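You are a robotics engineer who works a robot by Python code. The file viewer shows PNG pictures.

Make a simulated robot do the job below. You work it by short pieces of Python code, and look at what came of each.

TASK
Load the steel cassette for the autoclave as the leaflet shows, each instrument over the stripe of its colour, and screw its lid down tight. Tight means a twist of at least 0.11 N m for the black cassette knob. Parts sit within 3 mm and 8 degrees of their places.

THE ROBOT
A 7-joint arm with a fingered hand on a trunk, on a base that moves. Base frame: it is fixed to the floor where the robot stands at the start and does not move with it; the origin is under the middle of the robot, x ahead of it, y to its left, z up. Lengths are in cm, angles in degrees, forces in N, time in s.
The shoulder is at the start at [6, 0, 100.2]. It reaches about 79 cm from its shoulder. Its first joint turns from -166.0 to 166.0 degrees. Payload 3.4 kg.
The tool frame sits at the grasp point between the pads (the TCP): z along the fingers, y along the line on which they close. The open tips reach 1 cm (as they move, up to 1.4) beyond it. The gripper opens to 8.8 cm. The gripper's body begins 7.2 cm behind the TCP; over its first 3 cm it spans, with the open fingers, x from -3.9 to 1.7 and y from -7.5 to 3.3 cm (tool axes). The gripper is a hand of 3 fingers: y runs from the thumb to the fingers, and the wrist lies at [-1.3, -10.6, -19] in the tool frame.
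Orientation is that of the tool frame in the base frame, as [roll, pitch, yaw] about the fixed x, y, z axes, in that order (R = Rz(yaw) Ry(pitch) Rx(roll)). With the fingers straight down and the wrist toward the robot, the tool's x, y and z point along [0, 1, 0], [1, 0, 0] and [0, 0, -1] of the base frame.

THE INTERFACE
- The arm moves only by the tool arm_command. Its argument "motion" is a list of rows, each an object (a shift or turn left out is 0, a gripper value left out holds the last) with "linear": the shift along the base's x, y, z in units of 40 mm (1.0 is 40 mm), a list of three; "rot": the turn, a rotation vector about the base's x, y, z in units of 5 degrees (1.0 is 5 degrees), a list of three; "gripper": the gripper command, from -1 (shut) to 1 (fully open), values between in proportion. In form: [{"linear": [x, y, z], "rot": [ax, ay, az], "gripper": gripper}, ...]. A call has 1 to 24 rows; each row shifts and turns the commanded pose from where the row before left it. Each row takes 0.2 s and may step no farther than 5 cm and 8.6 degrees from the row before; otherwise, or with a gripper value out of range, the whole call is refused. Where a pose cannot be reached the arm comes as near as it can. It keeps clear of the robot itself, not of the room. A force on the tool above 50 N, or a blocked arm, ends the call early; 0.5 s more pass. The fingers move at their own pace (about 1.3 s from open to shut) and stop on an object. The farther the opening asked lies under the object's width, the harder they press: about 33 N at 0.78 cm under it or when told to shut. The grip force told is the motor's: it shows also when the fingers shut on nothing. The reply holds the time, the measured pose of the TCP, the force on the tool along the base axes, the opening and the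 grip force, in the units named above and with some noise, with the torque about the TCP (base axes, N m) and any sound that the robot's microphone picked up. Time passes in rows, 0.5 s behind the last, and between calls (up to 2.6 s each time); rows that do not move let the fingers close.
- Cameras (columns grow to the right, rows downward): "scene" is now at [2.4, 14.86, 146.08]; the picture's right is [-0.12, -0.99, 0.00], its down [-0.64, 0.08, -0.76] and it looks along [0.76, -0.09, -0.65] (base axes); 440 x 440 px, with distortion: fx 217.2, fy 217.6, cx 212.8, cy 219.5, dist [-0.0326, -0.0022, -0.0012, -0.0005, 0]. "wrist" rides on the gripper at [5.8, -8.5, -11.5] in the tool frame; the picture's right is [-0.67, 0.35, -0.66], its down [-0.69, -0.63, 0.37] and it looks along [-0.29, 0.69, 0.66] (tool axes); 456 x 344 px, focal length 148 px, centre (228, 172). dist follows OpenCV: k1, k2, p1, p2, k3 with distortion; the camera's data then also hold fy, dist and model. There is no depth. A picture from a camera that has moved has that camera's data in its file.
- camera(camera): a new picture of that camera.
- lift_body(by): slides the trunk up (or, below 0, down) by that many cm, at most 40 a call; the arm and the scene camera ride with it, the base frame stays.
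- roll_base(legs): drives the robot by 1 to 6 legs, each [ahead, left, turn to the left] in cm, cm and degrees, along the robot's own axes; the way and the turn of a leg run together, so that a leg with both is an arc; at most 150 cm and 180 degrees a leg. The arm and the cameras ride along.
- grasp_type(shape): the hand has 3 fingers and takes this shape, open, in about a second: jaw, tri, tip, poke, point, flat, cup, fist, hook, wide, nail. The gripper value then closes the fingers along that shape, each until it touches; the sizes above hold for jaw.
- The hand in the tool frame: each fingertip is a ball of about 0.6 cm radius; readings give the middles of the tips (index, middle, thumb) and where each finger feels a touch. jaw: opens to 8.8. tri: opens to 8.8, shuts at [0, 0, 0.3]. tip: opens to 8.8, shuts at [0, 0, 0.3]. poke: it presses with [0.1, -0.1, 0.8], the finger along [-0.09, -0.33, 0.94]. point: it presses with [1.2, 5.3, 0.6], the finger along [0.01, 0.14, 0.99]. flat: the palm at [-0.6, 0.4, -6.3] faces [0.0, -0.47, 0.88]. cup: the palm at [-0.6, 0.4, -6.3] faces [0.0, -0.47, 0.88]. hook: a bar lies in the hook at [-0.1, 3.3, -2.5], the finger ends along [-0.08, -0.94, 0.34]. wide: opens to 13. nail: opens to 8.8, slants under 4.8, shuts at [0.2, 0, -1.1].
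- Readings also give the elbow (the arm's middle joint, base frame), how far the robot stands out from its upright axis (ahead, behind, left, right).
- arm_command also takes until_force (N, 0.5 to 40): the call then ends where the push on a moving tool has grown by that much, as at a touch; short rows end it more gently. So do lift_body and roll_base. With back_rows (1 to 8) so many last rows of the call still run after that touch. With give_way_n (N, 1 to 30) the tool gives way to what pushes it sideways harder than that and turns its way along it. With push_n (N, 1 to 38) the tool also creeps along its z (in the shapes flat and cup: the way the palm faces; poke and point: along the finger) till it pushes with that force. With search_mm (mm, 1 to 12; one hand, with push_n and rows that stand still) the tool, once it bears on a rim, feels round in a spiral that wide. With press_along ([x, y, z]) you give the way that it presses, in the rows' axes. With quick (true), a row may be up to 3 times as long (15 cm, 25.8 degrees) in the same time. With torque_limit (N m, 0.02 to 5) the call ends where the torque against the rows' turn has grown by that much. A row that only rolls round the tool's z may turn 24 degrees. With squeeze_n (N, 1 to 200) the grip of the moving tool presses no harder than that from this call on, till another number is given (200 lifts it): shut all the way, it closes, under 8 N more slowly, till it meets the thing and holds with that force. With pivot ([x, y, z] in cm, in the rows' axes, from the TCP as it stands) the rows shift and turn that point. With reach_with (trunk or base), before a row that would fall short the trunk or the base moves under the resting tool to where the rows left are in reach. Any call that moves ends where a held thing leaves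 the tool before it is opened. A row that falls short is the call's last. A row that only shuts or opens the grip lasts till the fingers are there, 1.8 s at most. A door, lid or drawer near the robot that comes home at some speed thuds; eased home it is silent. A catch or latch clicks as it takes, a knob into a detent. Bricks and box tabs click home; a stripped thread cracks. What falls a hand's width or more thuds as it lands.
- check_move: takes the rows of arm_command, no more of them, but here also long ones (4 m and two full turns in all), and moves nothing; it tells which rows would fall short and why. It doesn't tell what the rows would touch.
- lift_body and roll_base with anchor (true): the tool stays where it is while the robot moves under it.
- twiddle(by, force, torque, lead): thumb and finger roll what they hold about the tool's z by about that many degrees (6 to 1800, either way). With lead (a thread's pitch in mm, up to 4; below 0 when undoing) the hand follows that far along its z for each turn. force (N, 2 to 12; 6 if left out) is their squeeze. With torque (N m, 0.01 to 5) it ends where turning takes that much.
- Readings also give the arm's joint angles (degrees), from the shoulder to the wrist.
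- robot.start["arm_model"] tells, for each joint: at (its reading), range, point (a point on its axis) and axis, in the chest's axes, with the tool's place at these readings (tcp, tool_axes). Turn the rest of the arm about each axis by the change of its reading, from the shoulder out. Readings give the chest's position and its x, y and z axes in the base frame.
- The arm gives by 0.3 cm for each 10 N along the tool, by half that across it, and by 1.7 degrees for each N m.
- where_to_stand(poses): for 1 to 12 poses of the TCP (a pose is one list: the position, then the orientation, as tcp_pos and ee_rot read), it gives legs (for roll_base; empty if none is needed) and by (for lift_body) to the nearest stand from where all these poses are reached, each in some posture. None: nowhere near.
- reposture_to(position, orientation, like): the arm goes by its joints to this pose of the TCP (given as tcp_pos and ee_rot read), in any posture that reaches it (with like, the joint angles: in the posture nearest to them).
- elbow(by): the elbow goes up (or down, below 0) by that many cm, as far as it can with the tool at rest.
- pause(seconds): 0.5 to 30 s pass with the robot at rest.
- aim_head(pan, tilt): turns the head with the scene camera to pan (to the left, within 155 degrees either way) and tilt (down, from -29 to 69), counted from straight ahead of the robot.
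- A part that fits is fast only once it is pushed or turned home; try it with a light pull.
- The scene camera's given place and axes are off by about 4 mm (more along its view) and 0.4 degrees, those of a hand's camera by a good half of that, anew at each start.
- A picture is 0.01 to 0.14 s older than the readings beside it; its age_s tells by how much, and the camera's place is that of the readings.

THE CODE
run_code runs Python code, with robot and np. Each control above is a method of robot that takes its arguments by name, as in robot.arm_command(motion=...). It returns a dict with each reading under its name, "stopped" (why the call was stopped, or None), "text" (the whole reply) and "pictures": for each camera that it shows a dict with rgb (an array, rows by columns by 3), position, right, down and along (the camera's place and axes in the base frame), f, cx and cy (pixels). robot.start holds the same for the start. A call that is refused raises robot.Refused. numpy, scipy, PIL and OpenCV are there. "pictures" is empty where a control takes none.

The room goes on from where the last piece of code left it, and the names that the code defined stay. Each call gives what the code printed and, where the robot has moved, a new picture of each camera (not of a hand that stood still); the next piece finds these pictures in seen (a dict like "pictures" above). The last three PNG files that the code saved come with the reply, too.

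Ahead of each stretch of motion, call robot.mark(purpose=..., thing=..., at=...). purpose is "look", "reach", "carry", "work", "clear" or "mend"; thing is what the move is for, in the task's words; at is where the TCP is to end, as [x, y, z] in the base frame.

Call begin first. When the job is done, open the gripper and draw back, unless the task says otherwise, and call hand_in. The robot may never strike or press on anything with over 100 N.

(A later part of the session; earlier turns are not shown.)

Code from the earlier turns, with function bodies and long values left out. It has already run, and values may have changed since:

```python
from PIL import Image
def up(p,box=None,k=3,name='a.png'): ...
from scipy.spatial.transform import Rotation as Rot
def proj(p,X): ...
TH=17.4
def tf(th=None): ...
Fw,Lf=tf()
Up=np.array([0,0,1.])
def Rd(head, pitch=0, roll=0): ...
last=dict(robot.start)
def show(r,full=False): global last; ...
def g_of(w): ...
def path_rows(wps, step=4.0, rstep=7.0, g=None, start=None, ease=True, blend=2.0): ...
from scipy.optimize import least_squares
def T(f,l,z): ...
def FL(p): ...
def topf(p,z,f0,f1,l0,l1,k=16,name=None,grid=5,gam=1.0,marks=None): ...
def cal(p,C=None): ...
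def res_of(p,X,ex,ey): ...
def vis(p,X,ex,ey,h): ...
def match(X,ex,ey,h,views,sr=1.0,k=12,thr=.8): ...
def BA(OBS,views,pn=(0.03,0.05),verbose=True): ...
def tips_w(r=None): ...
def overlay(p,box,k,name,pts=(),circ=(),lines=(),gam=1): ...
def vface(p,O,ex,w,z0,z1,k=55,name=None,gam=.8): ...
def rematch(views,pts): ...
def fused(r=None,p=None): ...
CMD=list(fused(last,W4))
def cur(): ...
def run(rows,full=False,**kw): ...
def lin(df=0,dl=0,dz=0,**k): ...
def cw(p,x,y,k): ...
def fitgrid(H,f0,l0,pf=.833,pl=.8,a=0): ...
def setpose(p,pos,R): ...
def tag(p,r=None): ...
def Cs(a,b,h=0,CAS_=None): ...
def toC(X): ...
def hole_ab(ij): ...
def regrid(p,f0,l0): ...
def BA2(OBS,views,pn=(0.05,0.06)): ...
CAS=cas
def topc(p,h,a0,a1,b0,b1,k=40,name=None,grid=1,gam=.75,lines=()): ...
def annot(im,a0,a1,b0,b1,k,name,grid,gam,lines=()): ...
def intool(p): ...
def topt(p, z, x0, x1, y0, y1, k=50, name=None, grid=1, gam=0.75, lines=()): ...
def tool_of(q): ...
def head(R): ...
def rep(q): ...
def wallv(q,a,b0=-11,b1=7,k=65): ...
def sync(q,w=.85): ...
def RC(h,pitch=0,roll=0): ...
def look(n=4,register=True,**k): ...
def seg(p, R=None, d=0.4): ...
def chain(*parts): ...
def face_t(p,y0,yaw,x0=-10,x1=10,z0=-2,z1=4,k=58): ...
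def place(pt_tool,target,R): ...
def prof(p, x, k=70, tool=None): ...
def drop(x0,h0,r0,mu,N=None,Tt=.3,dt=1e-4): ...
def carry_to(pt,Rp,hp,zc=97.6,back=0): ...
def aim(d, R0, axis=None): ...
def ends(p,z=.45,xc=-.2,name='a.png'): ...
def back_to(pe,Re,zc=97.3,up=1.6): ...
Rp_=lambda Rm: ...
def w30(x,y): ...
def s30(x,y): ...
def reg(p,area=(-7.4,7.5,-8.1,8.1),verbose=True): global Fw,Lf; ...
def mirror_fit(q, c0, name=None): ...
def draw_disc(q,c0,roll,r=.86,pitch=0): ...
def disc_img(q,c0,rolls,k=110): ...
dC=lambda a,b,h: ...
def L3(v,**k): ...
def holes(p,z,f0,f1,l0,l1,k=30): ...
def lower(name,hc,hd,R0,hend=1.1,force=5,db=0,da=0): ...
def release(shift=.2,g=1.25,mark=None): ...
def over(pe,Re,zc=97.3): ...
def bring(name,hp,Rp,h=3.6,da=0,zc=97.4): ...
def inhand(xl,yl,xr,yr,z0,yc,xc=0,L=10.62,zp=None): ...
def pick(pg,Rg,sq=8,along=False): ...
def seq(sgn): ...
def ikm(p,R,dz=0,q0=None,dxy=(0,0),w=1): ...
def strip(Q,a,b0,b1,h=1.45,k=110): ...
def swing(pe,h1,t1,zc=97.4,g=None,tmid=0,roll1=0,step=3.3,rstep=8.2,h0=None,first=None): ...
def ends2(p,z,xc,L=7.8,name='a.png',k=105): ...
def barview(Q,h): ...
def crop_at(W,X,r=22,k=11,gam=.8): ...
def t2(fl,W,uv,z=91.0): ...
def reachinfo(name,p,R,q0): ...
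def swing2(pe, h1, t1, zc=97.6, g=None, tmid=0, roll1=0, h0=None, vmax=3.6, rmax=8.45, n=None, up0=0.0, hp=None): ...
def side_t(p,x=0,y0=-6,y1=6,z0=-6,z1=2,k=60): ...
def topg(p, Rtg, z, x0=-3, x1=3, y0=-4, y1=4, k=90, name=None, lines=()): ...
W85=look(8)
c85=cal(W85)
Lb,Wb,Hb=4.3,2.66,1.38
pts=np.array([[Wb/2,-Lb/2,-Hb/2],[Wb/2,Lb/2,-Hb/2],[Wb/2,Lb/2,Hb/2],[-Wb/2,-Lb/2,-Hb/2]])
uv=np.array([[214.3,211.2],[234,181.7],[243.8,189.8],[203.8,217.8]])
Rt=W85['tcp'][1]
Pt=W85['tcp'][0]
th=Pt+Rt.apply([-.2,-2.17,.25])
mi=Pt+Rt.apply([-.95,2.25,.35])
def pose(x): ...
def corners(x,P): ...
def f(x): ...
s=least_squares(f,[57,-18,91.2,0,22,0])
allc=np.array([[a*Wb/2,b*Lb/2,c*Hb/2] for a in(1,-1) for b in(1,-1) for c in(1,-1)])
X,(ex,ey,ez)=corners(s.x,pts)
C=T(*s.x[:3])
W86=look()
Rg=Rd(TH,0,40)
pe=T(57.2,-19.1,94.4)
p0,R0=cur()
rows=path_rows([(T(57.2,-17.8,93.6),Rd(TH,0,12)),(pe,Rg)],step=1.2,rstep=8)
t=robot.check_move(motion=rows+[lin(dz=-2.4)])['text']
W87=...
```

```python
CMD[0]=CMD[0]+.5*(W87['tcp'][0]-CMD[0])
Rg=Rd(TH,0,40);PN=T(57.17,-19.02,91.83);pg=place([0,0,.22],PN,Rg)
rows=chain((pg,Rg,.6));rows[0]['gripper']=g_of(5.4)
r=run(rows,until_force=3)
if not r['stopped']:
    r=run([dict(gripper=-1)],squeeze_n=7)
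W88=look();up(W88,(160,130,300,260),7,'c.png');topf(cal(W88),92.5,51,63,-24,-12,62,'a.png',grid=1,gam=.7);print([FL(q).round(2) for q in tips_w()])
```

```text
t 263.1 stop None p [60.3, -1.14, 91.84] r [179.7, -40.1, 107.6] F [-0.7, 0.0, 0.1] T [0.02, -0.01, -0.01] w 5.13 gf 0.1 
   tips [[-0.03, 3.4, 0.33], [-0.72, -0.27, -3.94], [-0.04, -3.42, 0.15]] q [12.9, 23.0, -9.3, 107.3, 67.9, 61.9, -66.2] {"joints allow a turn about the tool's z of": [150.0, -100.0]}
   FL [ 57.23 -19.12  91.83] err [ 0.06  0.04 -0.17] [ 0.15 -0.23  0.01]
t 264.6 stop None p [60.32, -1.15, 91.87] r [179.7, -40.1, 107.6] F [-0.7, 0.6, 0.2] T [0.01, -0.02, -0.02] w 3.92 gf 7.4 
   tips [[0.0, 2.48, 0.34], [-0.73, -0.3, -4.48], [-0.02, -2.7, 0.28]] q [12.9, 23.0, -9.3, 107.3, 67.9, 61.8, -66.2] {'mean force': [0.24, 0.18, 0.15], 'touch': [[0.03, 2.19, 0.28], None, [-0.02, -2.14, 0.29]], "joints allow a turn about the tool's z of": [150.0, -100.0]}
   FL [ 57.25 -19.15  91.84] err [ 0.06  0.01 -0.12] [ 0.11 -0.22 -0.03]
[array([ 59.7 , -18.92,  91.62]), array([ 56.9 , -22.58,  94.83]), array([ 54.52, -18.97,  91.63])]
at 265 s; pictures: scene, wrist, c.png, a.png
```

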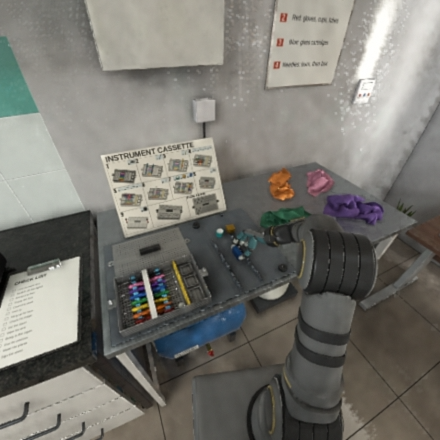

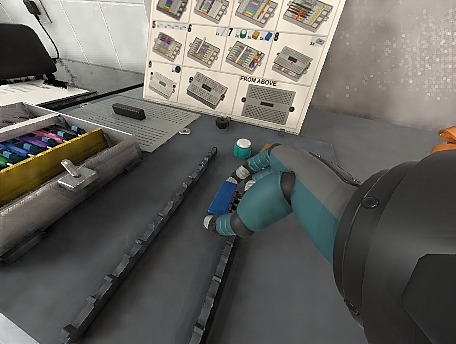

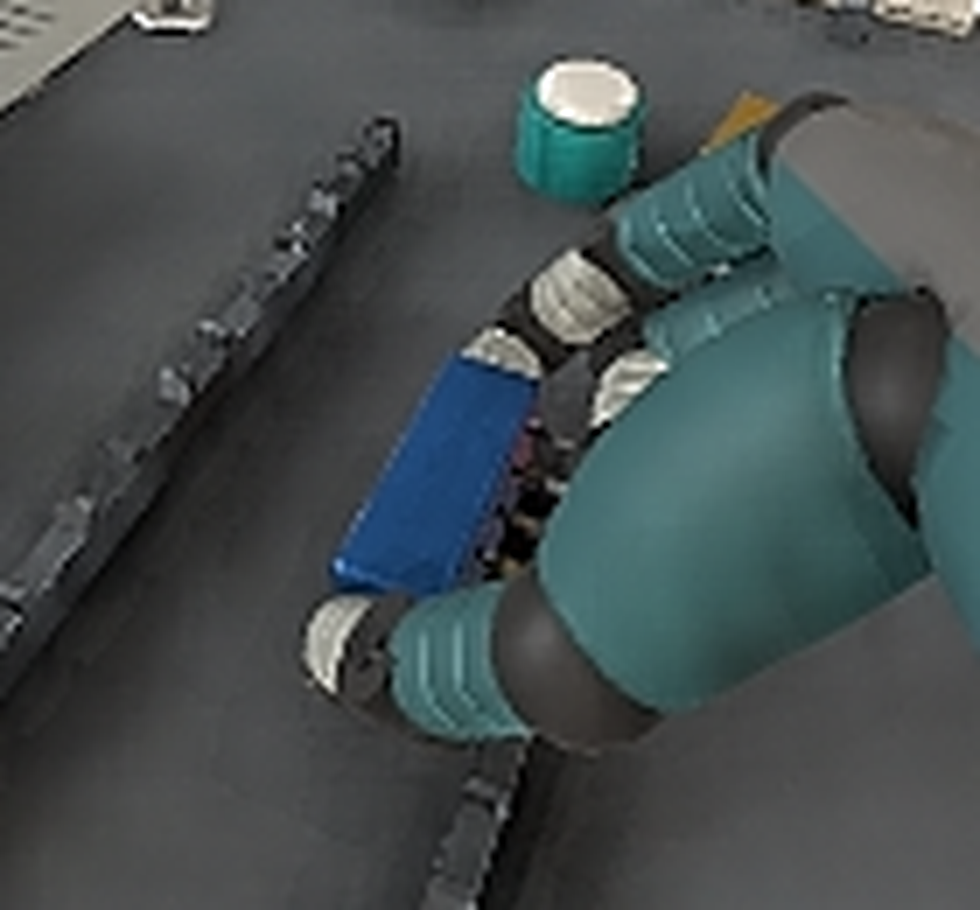

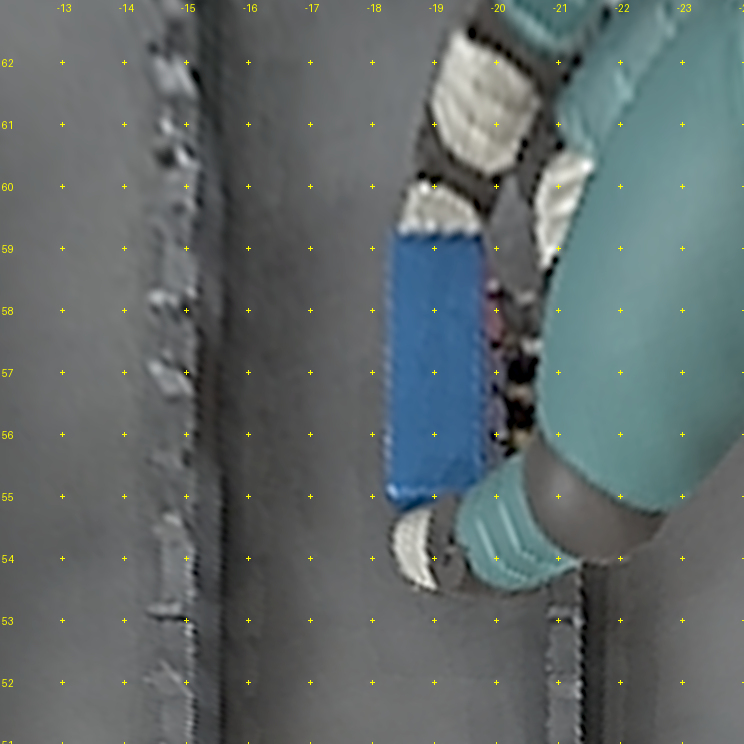

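```python
p0,R0=cur();p0=.5*(p0+fused()[0]);CMD[0]=p0
H=T(57.2,-18.3,89.8);wps=[]
for a in np.linspace(0,70,11)[1:]:
    Ra=Rot.from_rotvec(-Fw*np.radians(a));wps.append((H+Ra.apply(p0-H),Ra*R0))
rows=chain(*[(p,R,5) for p,R in wps])
rows=[]
st=(p0,R0)
for p,R in wps:
    rows.append({'linear':[float(v) for v in (p-st[0])/4],'rot':[float(v) for v in np.degrees((R*st[1].inv()).as_rotvec())/5]});st=(p,R)
t=robot.check_move(motion=rows)['text'];print(t,FL(wps[-1][0]))
if t.startswith('every'):
    robot.mark(purpose='mend',thing='blue bur block',at=list(wps[-1][0].round(1)))
    r=run(rows,until_force=7)
    W89=look();Image.fromarray(np.hstack([crop_at(W89,cur()[0],32,12,.6),crop_at(W88,W88['tcp'][0],32,12,.6)])).save('a.png');print([FL(q).round(2) for q in tips_w()])
```

```text
every row is in reach
fingertips at the last pose, as now bent (base frame): [[61.9, 1.9, 91.1], [58.7, 2.7, 95.7], [56.9, 0.3, 91.1]] [ 57.22325001 -16.63273168  91.30877512]
t 267.2 stop None p [59.45, 1.21, 91.26] r [179.7, 29.9, 107.2] F [0.0, 0.7, 0.4] T [0.0, 0.03, 0.01] w 3.91 gf 6.5 
   tips [[0.0, 2.48, 0.34], [-0.75, -0.13, -5.02], [-0.02, -2.7, 0.28]] q [-25.9, 3.2, -9.1, 127.5, -71.4, 23.9, 50.5] {'touch': [[0.02, 2.18, 0.37], None, [0.02, -2.15, 0.31]], "joints allow a turn about the tool's z of": [200.0, 0.0]}
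   FL [ 57.14 -16.58  91.27] err [-0.08  0.06 -0.04] [ 0.11 -0.23  0.04]
[array([ 59.57, -16.8 ,  90.98]), array([ 56.94, -14.77,  95.99]), array([ 54.39, -16.78,  91.01])]
at 267 s; pictures: scene, wrist, a.png
```

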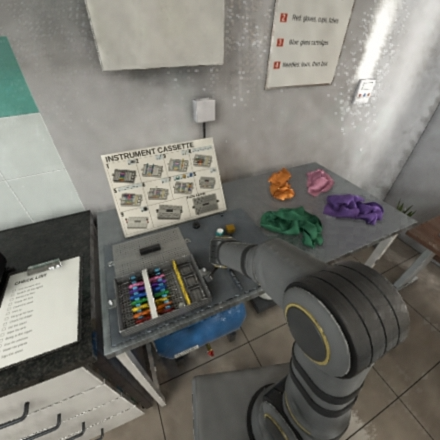

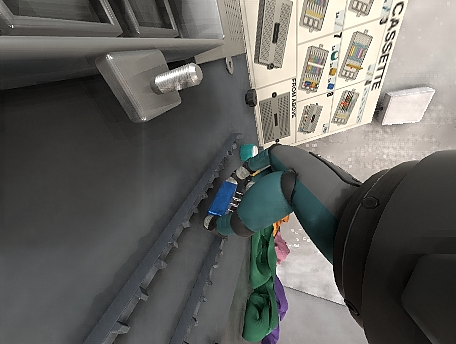

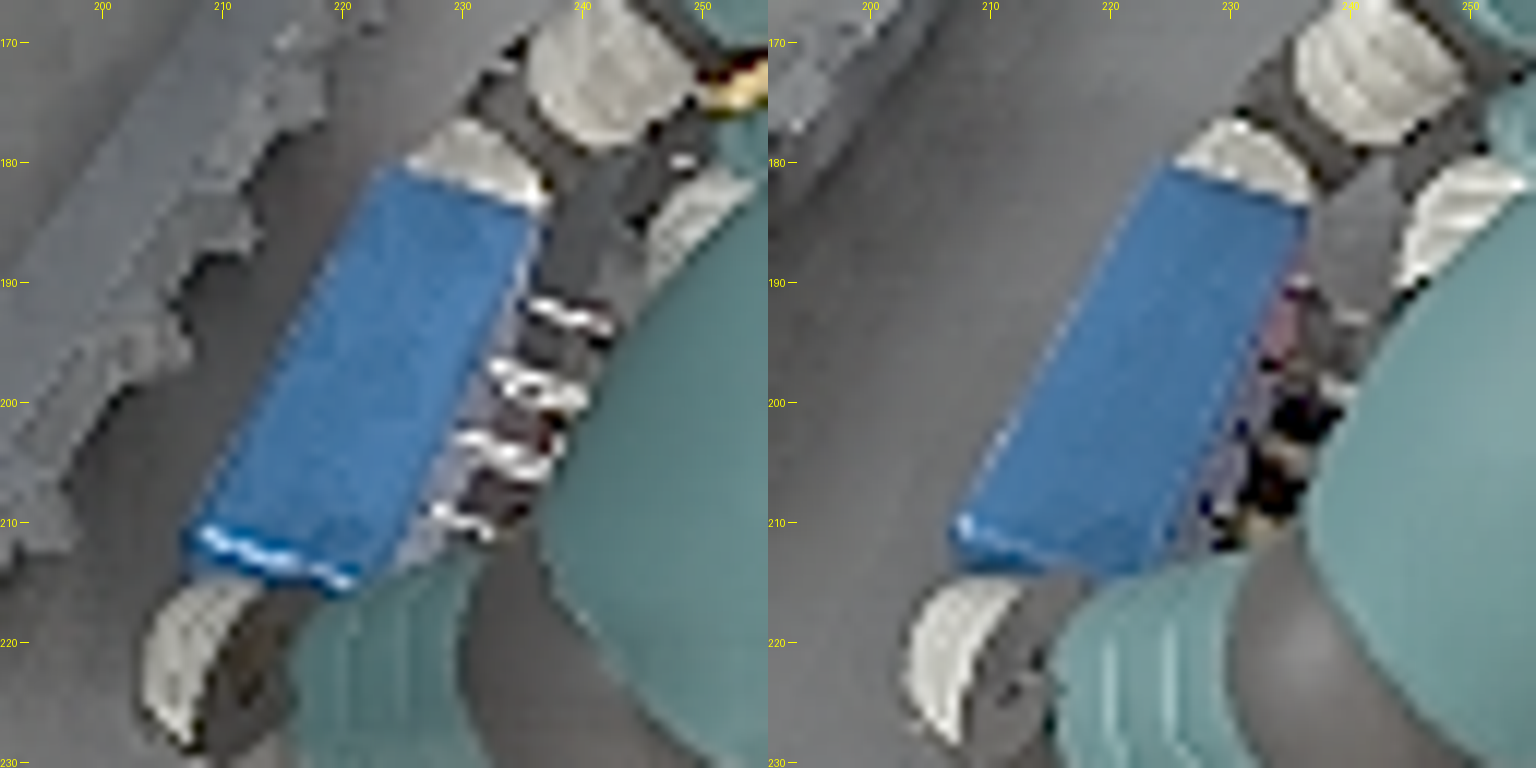

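```python
p0,R0=cur()
pe=T(57.1,-16.95,91.5);Rg=Rd(TH,0,0)
robot.mark(purpose='mend',thing='blue bur block',at=list(pe.round(1)))
rows=[L3([0,0,0],gripper=g_of(5.3)),L3([0,0,.03]),L3([0,0,.05])]+path_rows([(pe,Rg)],step=1,rstep=7.5,start=(p0+[0,0,.08],R0))
r=run(rows)
W90=look();up(W90,(160,130,300,260),7,'c.png');topf(cal(W90),91.2,52,62,-22,-12,75,'a.png',grid=1,gam=.7);print(FL(W90['tcp'][0]))
```

```text
t 270.1 stop None p [59.46, 0.79, 91.5] r [-179.9, 0.1, 107.7] F [-0.4, -0.7, 0.2] T [0.01, 0.01, 0.0] w 5.36 gf 0.1 
   tips [[0.04, 3.19, 0.32], [-0.75, -0.34, -3.95], [0.03, -3.33, 0.31]] q [-6.3, 3.9, -7.6, 122.0, 32.7, 21.9, -46.0] {"joints allow a turn about the tool's z of": [0.0, -170.0]}
   FL [ 57.04 -16.99  91.49] err [-0.06 -0.04 -0.01] [-0.12  0.11  0.34]
[ 57.02676638 -16.96952768  91.51887719]
at 270 s; pictures: scene, wrist, c.png, a.png
```

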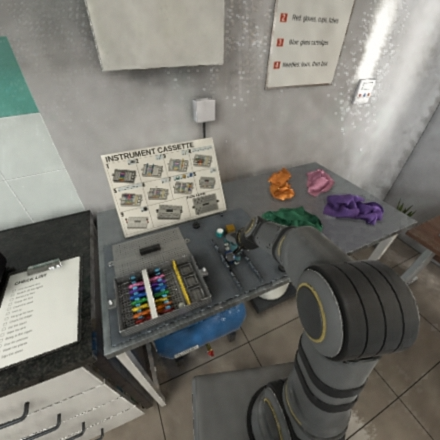

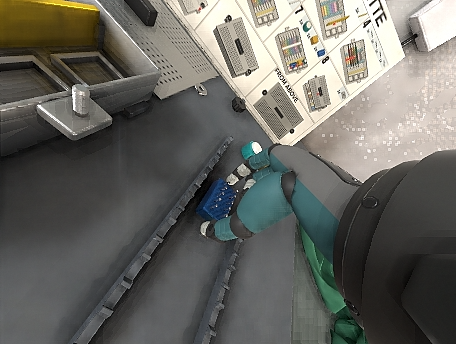

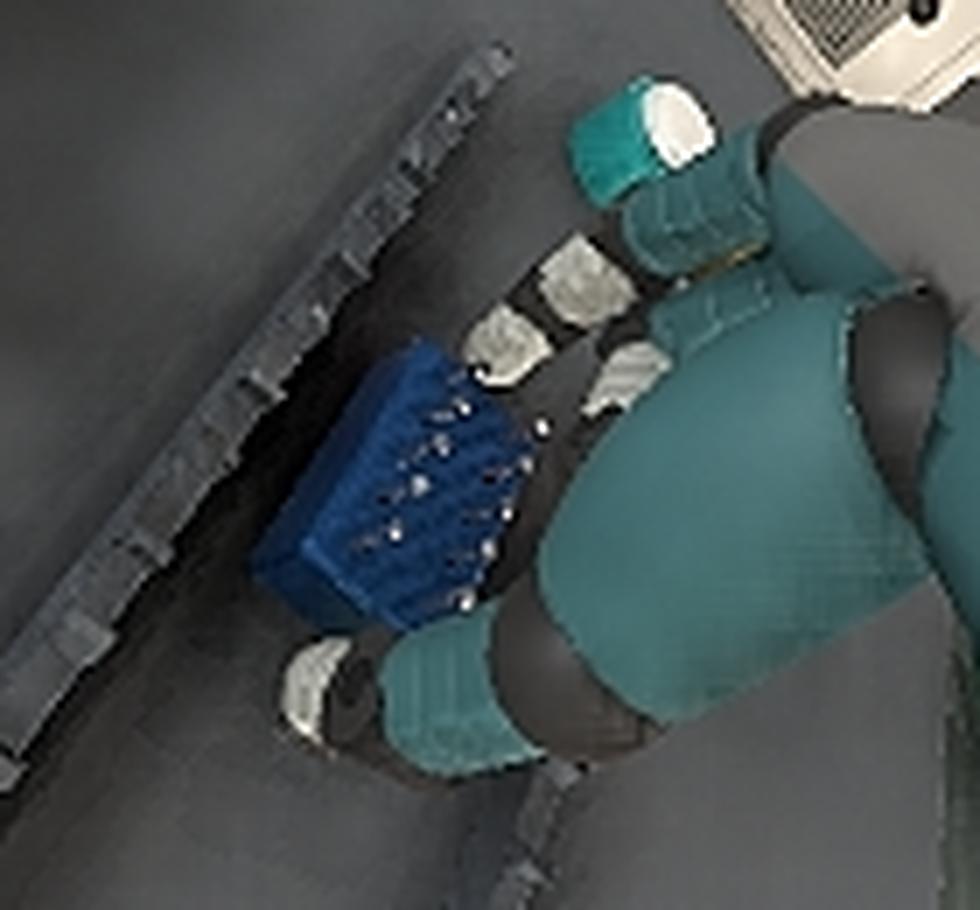

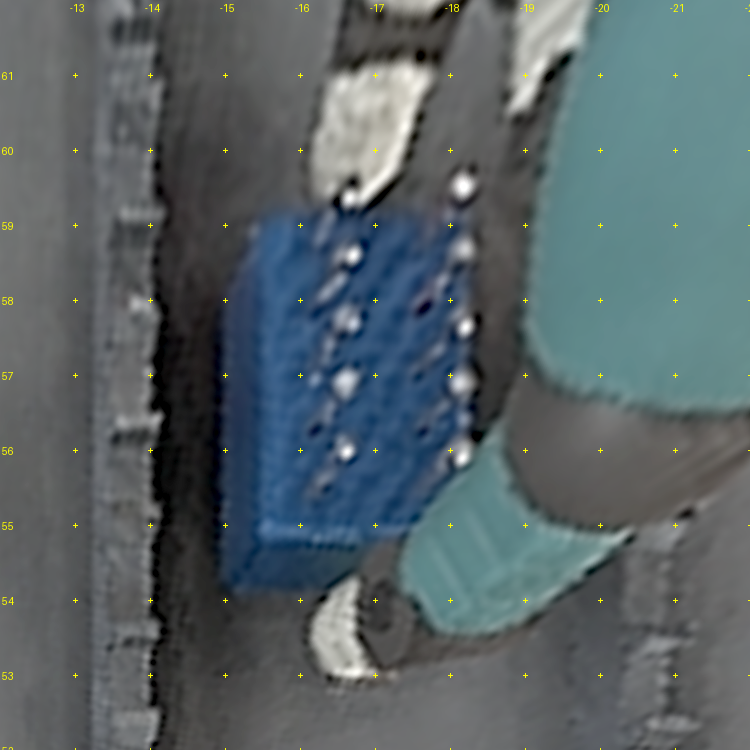

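```python
CMD[0]=CMD[0]+.5*(W90['tcp'][0]-CMD[0])
Rg=Rd(TH-.7,0,0);pg=T(57.08,-16.85,90.9)
robot.mark(purpose='reach',thing='blue bur block',at=list(pg.round(1)))
r=run(chain((pg,Rg,.3)),until_force=2.5)
r=run([dict(gripper=-1)],squeeze_n=7)
W91=look();up(W91,(160,130,300,260),7,'c.png');topg(W91,Rot.identity(),-.3,name='a.png');print([FL(q).round(2) for q in tips_w()],FL(W91['tcp'][0]))
```

```text
t 271.2 stop None p [59.4, 0.97, 91.03] r [180.0, 0.1, 106.6] F [0.5, -0.1, -0.5] T [-0.03, 0.01, 0.01] w 5.36 gf 0.1 
   tips [[0.04, 3.19, 0.32], [-0.75, -0.34, -3.95], [0.03, -3.33, 0.31]] q [-6.6, 4.2, -7.5, 122.8, 32.6, 20.2, -44.9] {"joints allow a turn about the tool's z of": [0.0, -180.0]}
   FL [ 57.02 -16.88  90.99] err [-0.06 -0.03  0.09] [-0.15  0.01 -0.09]
t 272.8 stop None p [59.4, 0.97, 91.02] r [180.0, 0.1, 106.6] F [0.1, -1.8, 0.3] T [0.04, -0.01, 0.01] w 3.8 gf 6.6 
   tips [[-0.01, 2.39, 0.36], [-0.67, -0.34, -4.63], [0.05, -2.69, 0.33]] q [-6.6, 4.2, -7.5, 122.8, 32.7, 20.2, -44.9] {'mean force': [0.1, -0.31, 0.04], 'touch': [[0.05, 2.12, 0.26], None, [-0.01, -2.27, 0.31]], "joints allow a turn about the tool's z of": [0.0, -180.0]}
   FL [ 57.03 -16.87  90.98] err [-0.04 -0.01  0.06] [-0.11 -0.   -0.12]
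[array([ 59.36, -16.88,  90.66]), array([ 56.62, -17.49,  95.65]), array([ 54.28, -16.75,  90.69])] [ 57.07567193 -16.92108476  90.99158265]
at 273 s; pictures: scene, wrist, c.png, a.png
```

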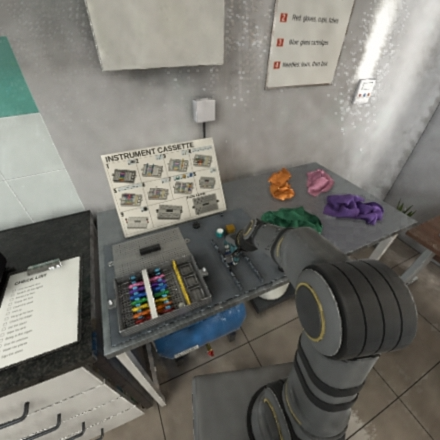

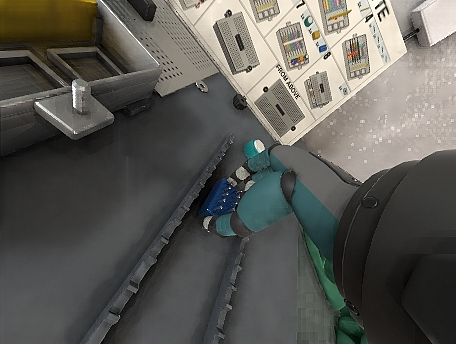

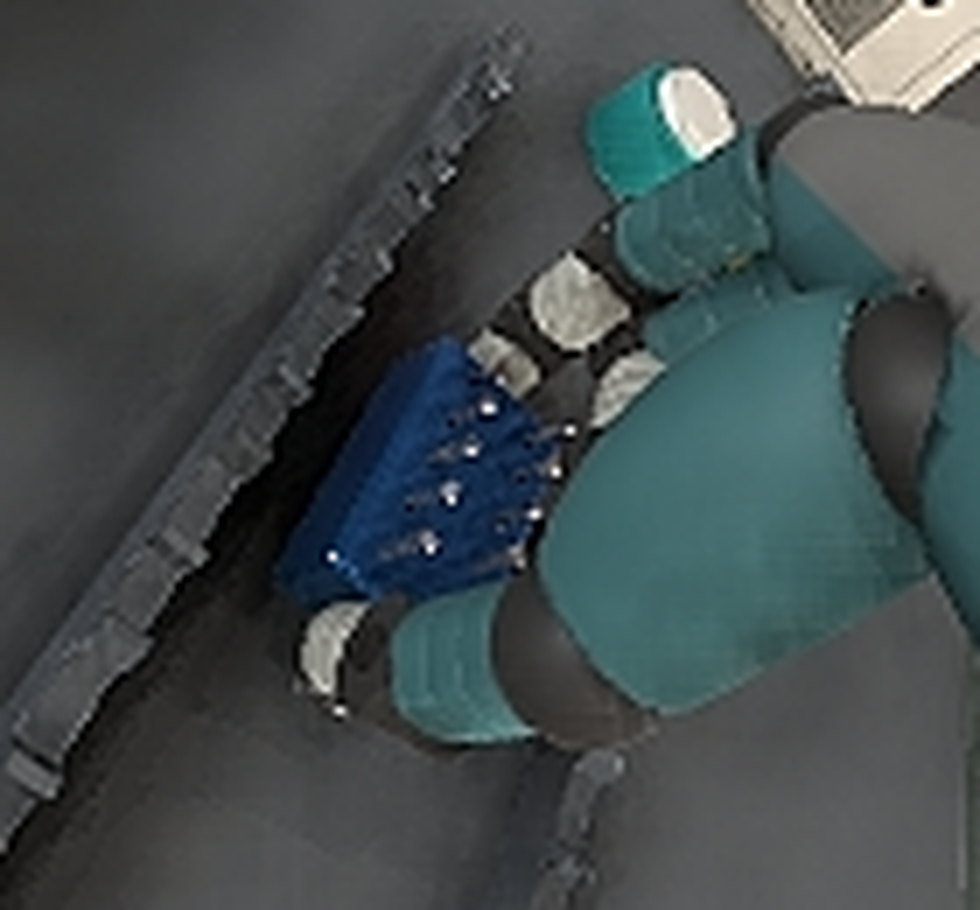

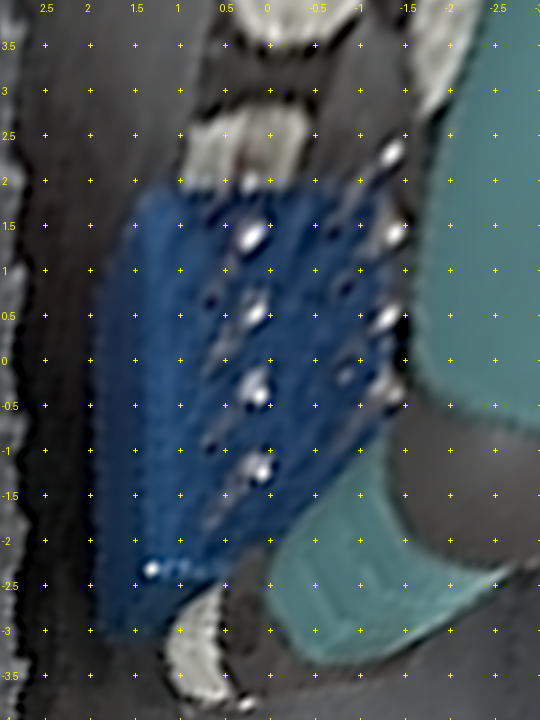

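```python
pe=Cs(-4.45,-12.28,5.2)
robot.mark(purpose='carry',thing='blue bur block',at=list(Cs(-4.5,-12.28,2).round(1)))
rows=swing2(pe,CAS[3],8,97.2,vmax=2.8,rmax=6)
print(np.array([FL(s[0]) for s in swing2.S]).round(1).T)
p0,R0=cur();f0,l0,z0=FL(p0);f2,l2,z2=FL(pe);Rp=RC(0,8)
Rm=lambda t:Rot.from_rotvec(t*(Rp*R0.inv()).as_rotvec())*R0
rows=[lin(dz=.5)]+path_rows([(T(f0-.2,l0+.3,94),Rm(.1)),(T(f0-1.5,l0+2.5,96.3),Rm(.3)),(T(52.6,-9.5,97.1),Rm(.6)),(T(49.2,-3.2,97.1),Rm(.9)),(T(f2,l2-.2,96.3),Rp),(pe,Rp)],step=2.6,start=(p0+[0,0,.5],R0))
t=robot.check_move(motion=rows)['text'];print(len(rows),t)
if t.startswith('every'):
    r=run(rows);print(last['elbow'])
    W92=look();Q92=reg(W92);rep(Q92)
    Image.fromarray(np.hstack([np.array(topg(W91,Rot.identity(),-.22)),np.array(topg(W92,Rot.identity(),-.22))])).save('a.png');topc(Q92,.5,-9,3,-17,-8,70,'b.png');up(W92,None,2.2,'c.png')
```

```text
11 rows every row is in reach max rot 1.37
[[ 57.1  57.1  57.1  57.   56.5  55.2  53.9  52.6  51.4  50.1  48.9  48.8]
 [-16.9 -16.9 -16.9 -16.8 -15.8 -13.5 -11.   -8.6  -6.2  -3.8  -1.6  -1.5]
 [ 90.9  91.9  93.2  95.   97.1  97.2  97.2  97.2  97.2  97.2  96.6  95.3]]
11 every row is in reach
fingertips at the last pose, as now bent (base frame): [[49.2, 13.9, 94.7], [47.5, 12.7, 99.9], [44.4, 12.4, 95.4]]
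t 275.5 stop None p [47.01, 13.26, 95.12] r [-171.9, -0.1, 106.9] F [-0.7, -0.1, 0.5] T [-0.01, 0.01, -0.01] w 3.81 gf 6.9 
   tips [[-0.01, 2.39, 0.36], [-0.72, -0.15, -4.91], [0.05, -2.69, 0.33]] q [-12.1, -16.1, 15.3, 131.7, -1.8, 35.4, 12.3] {'touch': [[-0.03, 2.13, 0.31], None, [-0.02, -2.34, 0.29]], "joints allow a turn about the tool's z of": [150.0, -180.0]}
   FL [48.84 -1.4  95.18] err [ 0.03  0.08 -0.08] [ 0.1   0.09 -0.09]
[13.39, -2.91, 126.39]
reg n 79 shift C [-0.02 -0.09  0.02] rot [-0.04  0.1  -0.02] res 0.09
tool in C [ -4.44 -12.29   5.22] head -0.12 tilt [-8.    0.03] | cmd [ -4.44 -12.26   5.18] -0.0
at 276 s; pictures: scene, wrist, a.png, b.png, c.png
```

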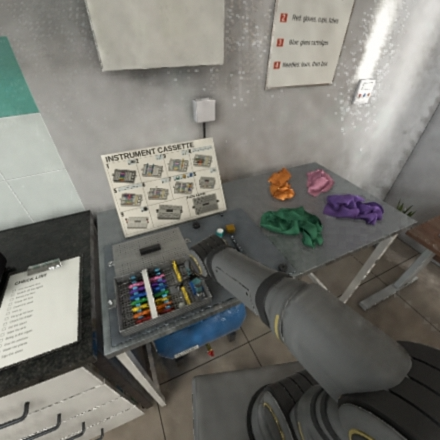

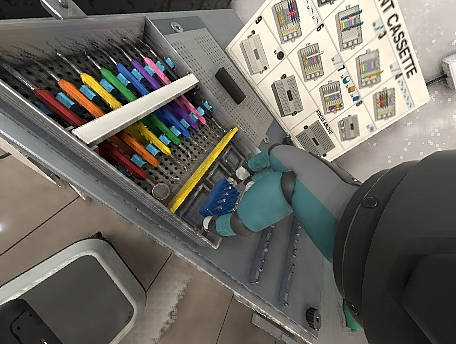

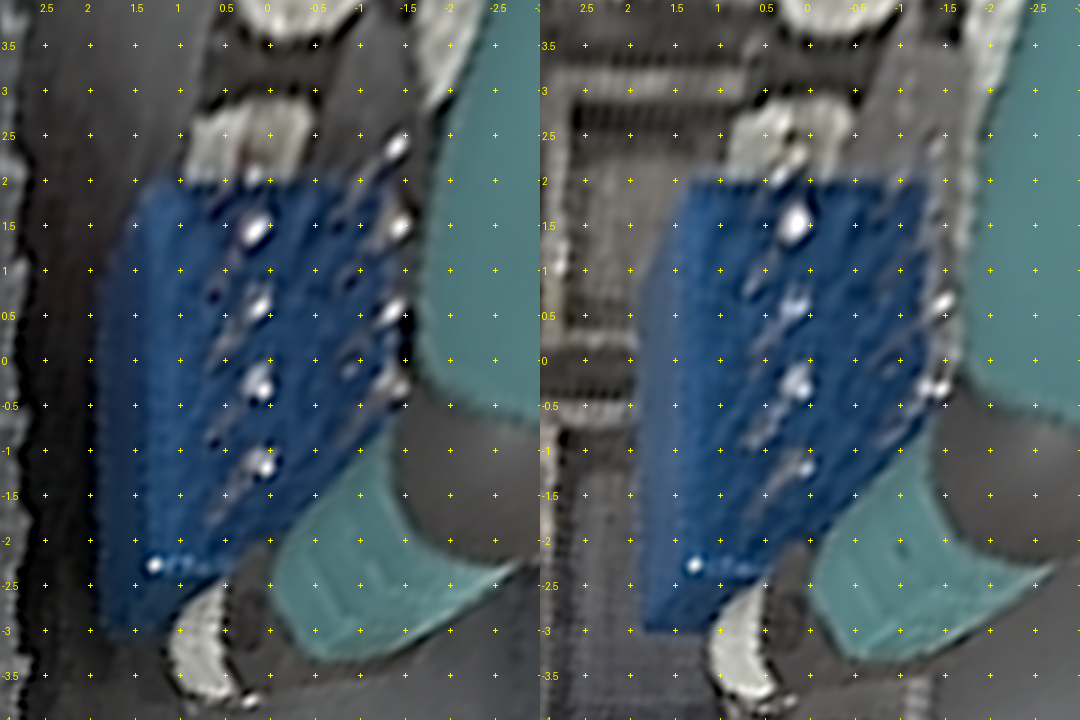

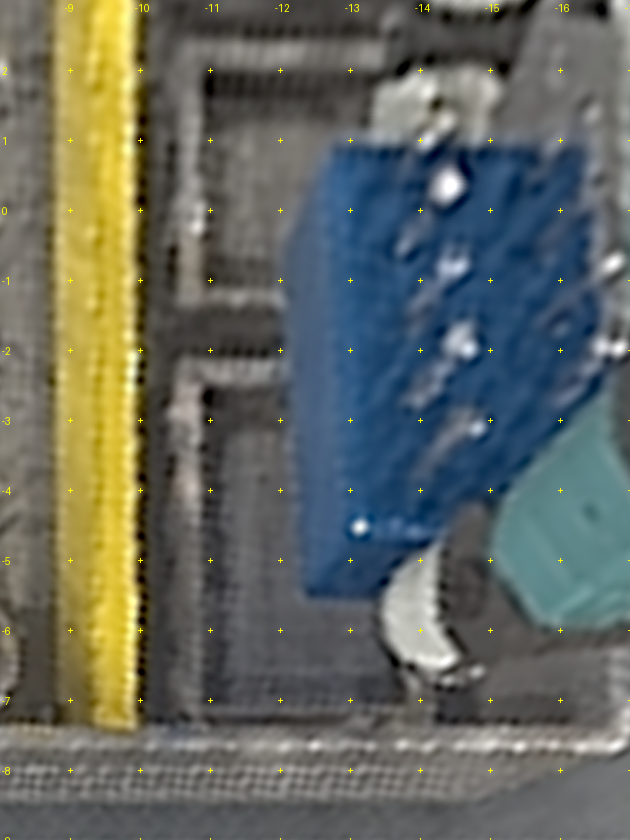

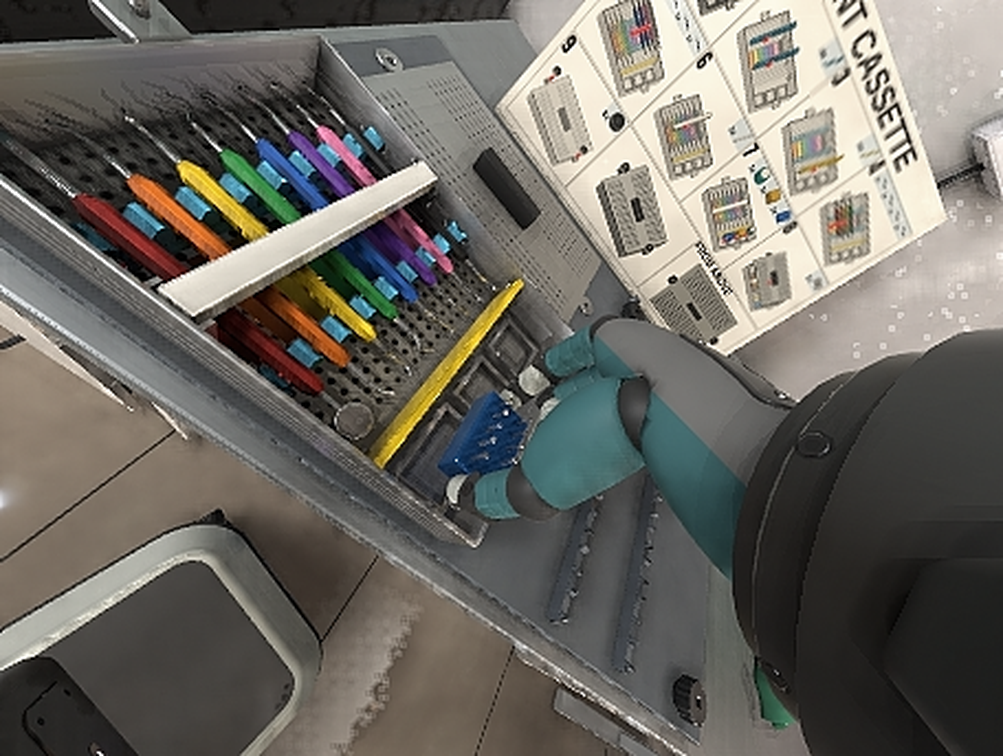

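```python
sync(Q92,.7)
Rp=RC(0,9);eb=np.array([.03,2.02,1.18])
r=run(chain((place(eb,Cs(-2.62,-12.3,2.6),Rp),Rp,.5),(place(eb,Cs(-2.66,-12.3,1.3),Rp),None,.35),(place(eb,Cs(-2.67,-12.3,-.1),Rp),None,.2)),until_force=3)
W93=look();Q93=reg(W93);P_,R_=rep(Q93)
print([toC(P_+R_.apply(q)).round(2) for q in([1.38,2.02,1.18],[-1.32,2.02,1.18],[1.38,-2.34,1.18],[-1.32,-2.34,1.18])])
topg(W93,Rot.identity(),-.22,name='a.png');topc(Q93,.5,-9,1,-16,-8,90,'b.png',grid=.5);up(W93,(150,150,280,270),7,'c.png')
```

```text
t 278.8 stop stopped in row 14: the force on the tool changed by as much as was asked; the commanded pose now lies on the row's line, as far along as the tool got p [46.98, 13.16, 92.21] r [-171.2, 0.3, 106.8] F [2.2, 1.0, 0.3] T [0.01, 0.02, 0.01] w 3.79 gf 7.6 
   tips [[0.05, 2.49, 0.33], [-0.72, -0.15, -4.91], [0.05, -2.69, 0.33]] q [-11.2, -12.5, 16.6, 134.4, -3.9, 30.1, 14.3] {'touch': [[0.08, 2.09, 0.32], None, [-0.02, -2.52, 0.02]], "joints allow a turn about the tool's z of": [180.0, -210.0], 'stopped in row 14': "the force on the tool changed by as much as was asked; the commanded pose now lies on the row's line, as far along as the tool got"}
   FL [48.82 -1.51 92.19] err [0.04 0.02 0.75] [-0.24 -0.13 -0.12]
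reg n 56 shift C [-0.01 -0.06  0.04] rot [-0.02  0.02  0.08] res 0.09
tool in C [ -4.42 -12.38   2.14] head -0.18 tilt [-8.79 -0.15] | cmd [ -4.44 -12.31   2.13] 0.0
[array([ -2.6 , -11.  ,   0.66]), array([ -2.61, -13.7 ,   0.67]), array([ -6.91, -10.99,   1.33]), array([ -6.92, -13.69,   1.34])]
at 279 s; pictures: scene, wrist, a.png, b.png, c.png
```

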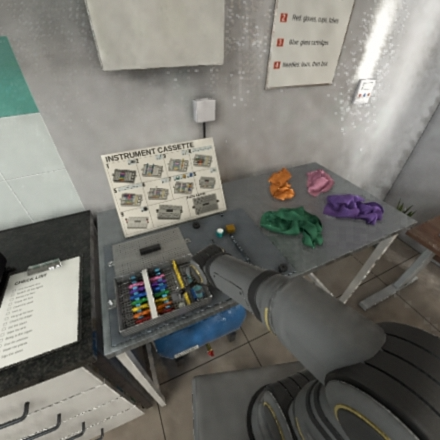

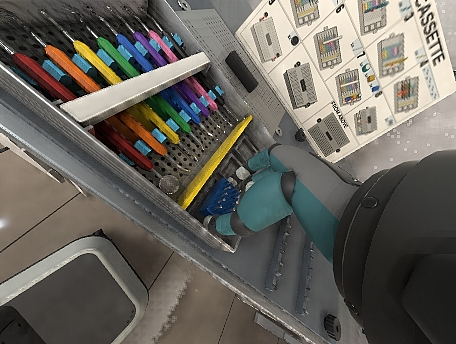

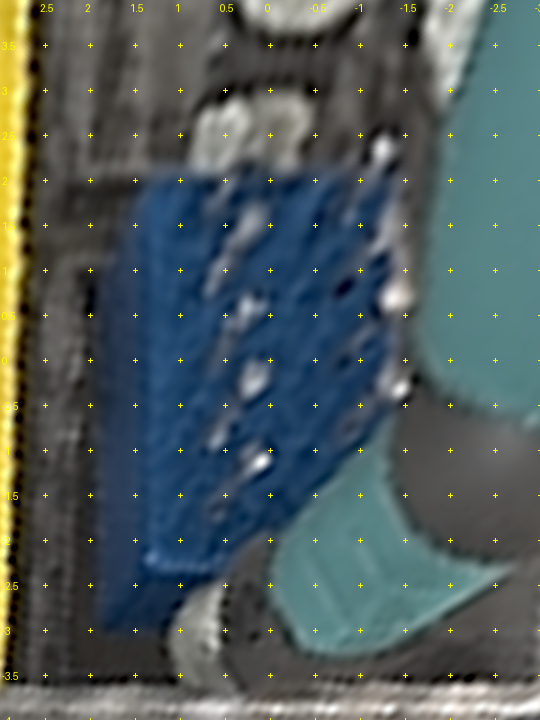

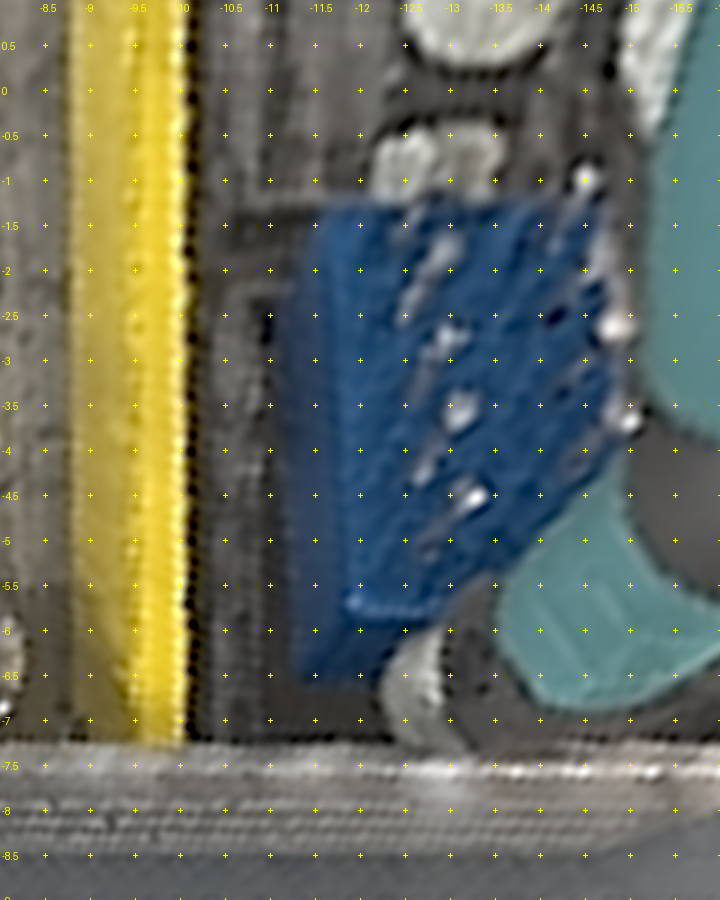

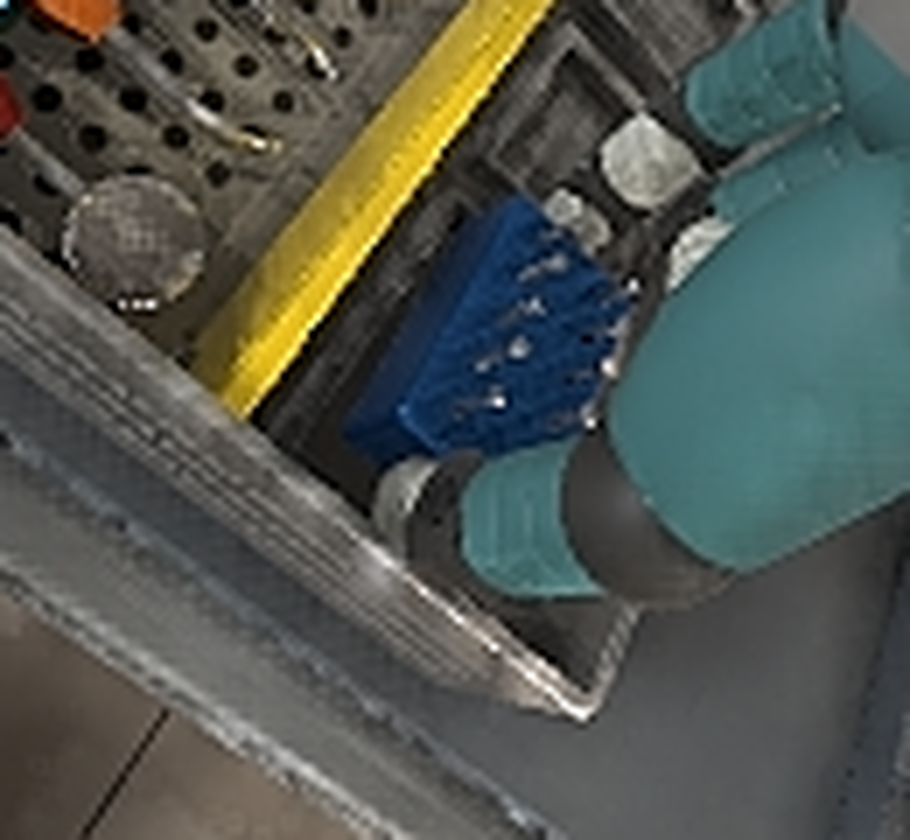

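```python
sync(Q93,.7)
Rp=RC(0,11.2);eb=np.array([.03,2.05,1.18])
r=run(chain((place(eb,Cs(-2.68,-12.3,.66),Rp),Rp,.3),(place(eb,Cs(-2.7,-12.3,0),Rp),None,.12)),until_force=3)
W94=look();Q94=reg(W94);P_,R_=rep(Q94)
print([toC(P_+R_.apply(q)).round(2) for q in([1.38,2.02,1.18],[-1.32,2.02,1.18],[1.38,-2.34,1.18],[-1.32,-2.34,1.18])])
topg(W94,Rot.identity(),-.22,name='a.png');topc(Q94,.5,-9,1,-16,-8,90,'b.png',grid=.5)
```

```text
t 280.2 stop stopped in row 5: the force on the tool changed by as much as was asked; the commanded pose now lies on the row's line, as far along as the tool got p [46.96, 13.18, 92.2] r [-169.1, -0.3, 107.3] F [0.0, -0.8, 1.4] T [0.01, -0.04, 0.02] w 3.83 gf 6.9 
   tips [[0.05, 2.49, 0.33], [-0.72, -0.15, -4.91], [0.05, -2.69, 0.33]] q [-11.6, -11.1, 15.8, 132.7, -2.6, 32.2, 12.3] {'touch': [[0.02, 2.23, 0.38], None, [0.01, -2.21, 0.24]], "joints allow a turn about the tool's z of": [170.0, -200.0], 'stopped in row 5': "the force on the tool changed by as much as was asked; the commanded pose now lies on the row's line, as far along as the tool got"}
   FL [48.82 -1.46 92.19] err [0.04 0.07 0.58] [ 0.23 -0.33  0.42]
reg n 65 shift C [-0.04 -0.09 -0.02] rot [-0.01  0.03 -0.02] res 0.08
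tool in C [ -4.41 -12.35   2.1 ] head 0.45 tilt [-10.77   0.12] | cmd [ -4.44 -12.26   2.13] 0.0
[array([ -2.66, -10.95,   0.57]), array([ -2.64, -13.65,   0.56]), array([ -6.94, -10.98,   1.39]), array([ -6.92, -13.68,   1.38])]
at 280 s; pictures: scene, wrist, a.png, b.png
```

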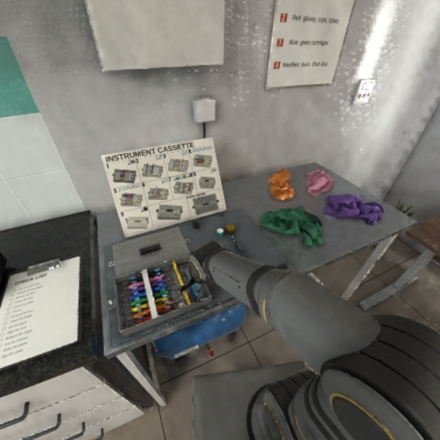

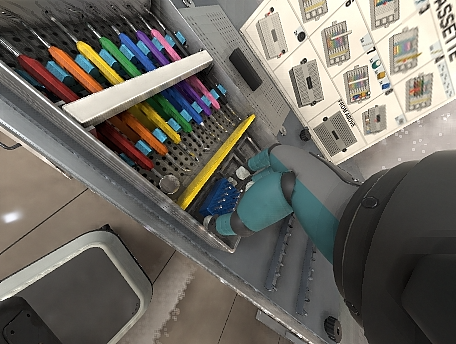

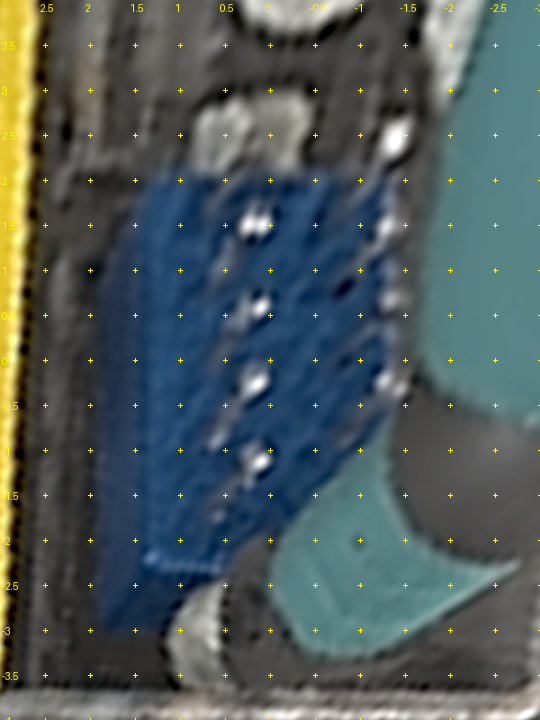

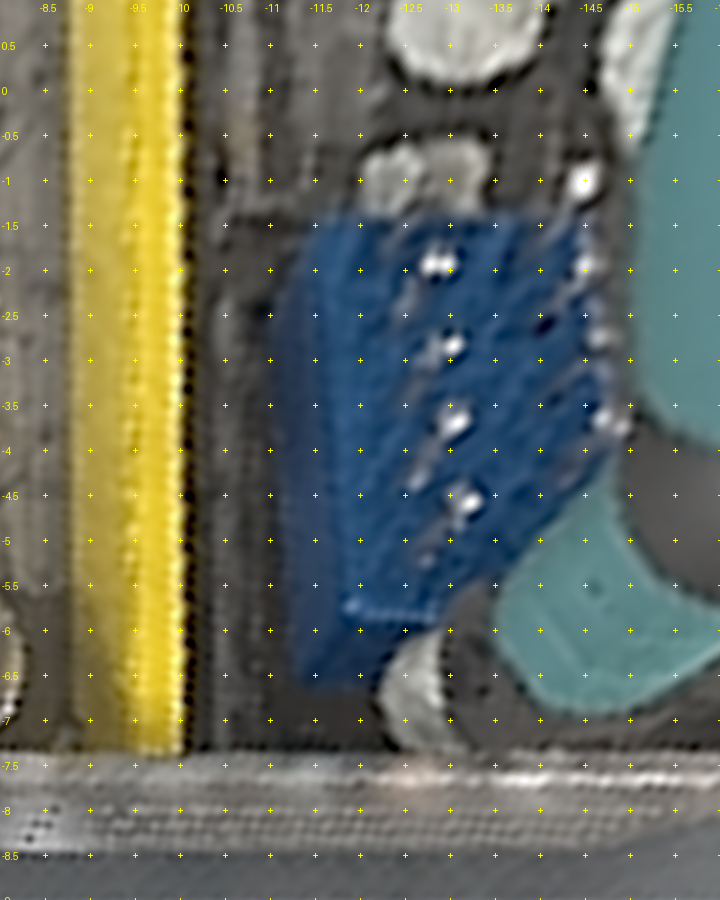

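```python
sync(Q94,.6)
robot.mark(purpose='clear',thing='blue bur block',at=list((cur()[0]+[0,0,3]).round(1)))
r=run([L3([0,0,0],gripper=g_of(4.35)),L3(dC(.03,0,.03)),L3(dC(.15,0,.15)),L3(dC(.15,0,.7)),L3(dC(.15,0,1.2)),L3(dC(0,0,1.0))])
W95=look();Q95=reg(W95);rep(Q95);sync(Q95,.5)
a=np.array(topc(Q95,.5,-9,1,-16,-8,80,None,grid=.5));b=np.array(topc(Q95,1.4,-9,1,-16,-8,80,None,grid=.5));Image.fromarray(np.hstack([a,b])).save('b.png');up(W95,(150,150,280,270),7,'c.png')
```

```text
t 282.5 stop None p [47.38, 13.3, 95.19] r [-169.0, -0.3, 107.3] F [0.9, -0.2, -0.5] T [-0.01, -0.03, 0.0] w 4.48 gf 0.1 
   tips [[0.03, 2.75, 0.3], [-0.81, -0.27, -4.1], [0.03, -2.95, 0.28]] q [-11.9, -13.2, 14.8, 128.5, -1.2, 38.5, 10.6] {"joints allow a turn about the tool's z of": [140.0, -170.0]}
   FL [49.21 -1.5  95.22] err [-0.1   0.02 -0.03] [ 0.13 -0.03  0.11]
reg n 77 shift C [-0.04 -0.05  0.  ] rot [-0.08  0.06 -0.07] res 0.1
tool in C [ -4.06 -12.35   5.21] head 0.4 tilt [-10.92   0.05] | cmd [ -3.97 -12.31   5.19] 0.27
at 282 s; pictures: scene, wrist, b.png, c.png
```

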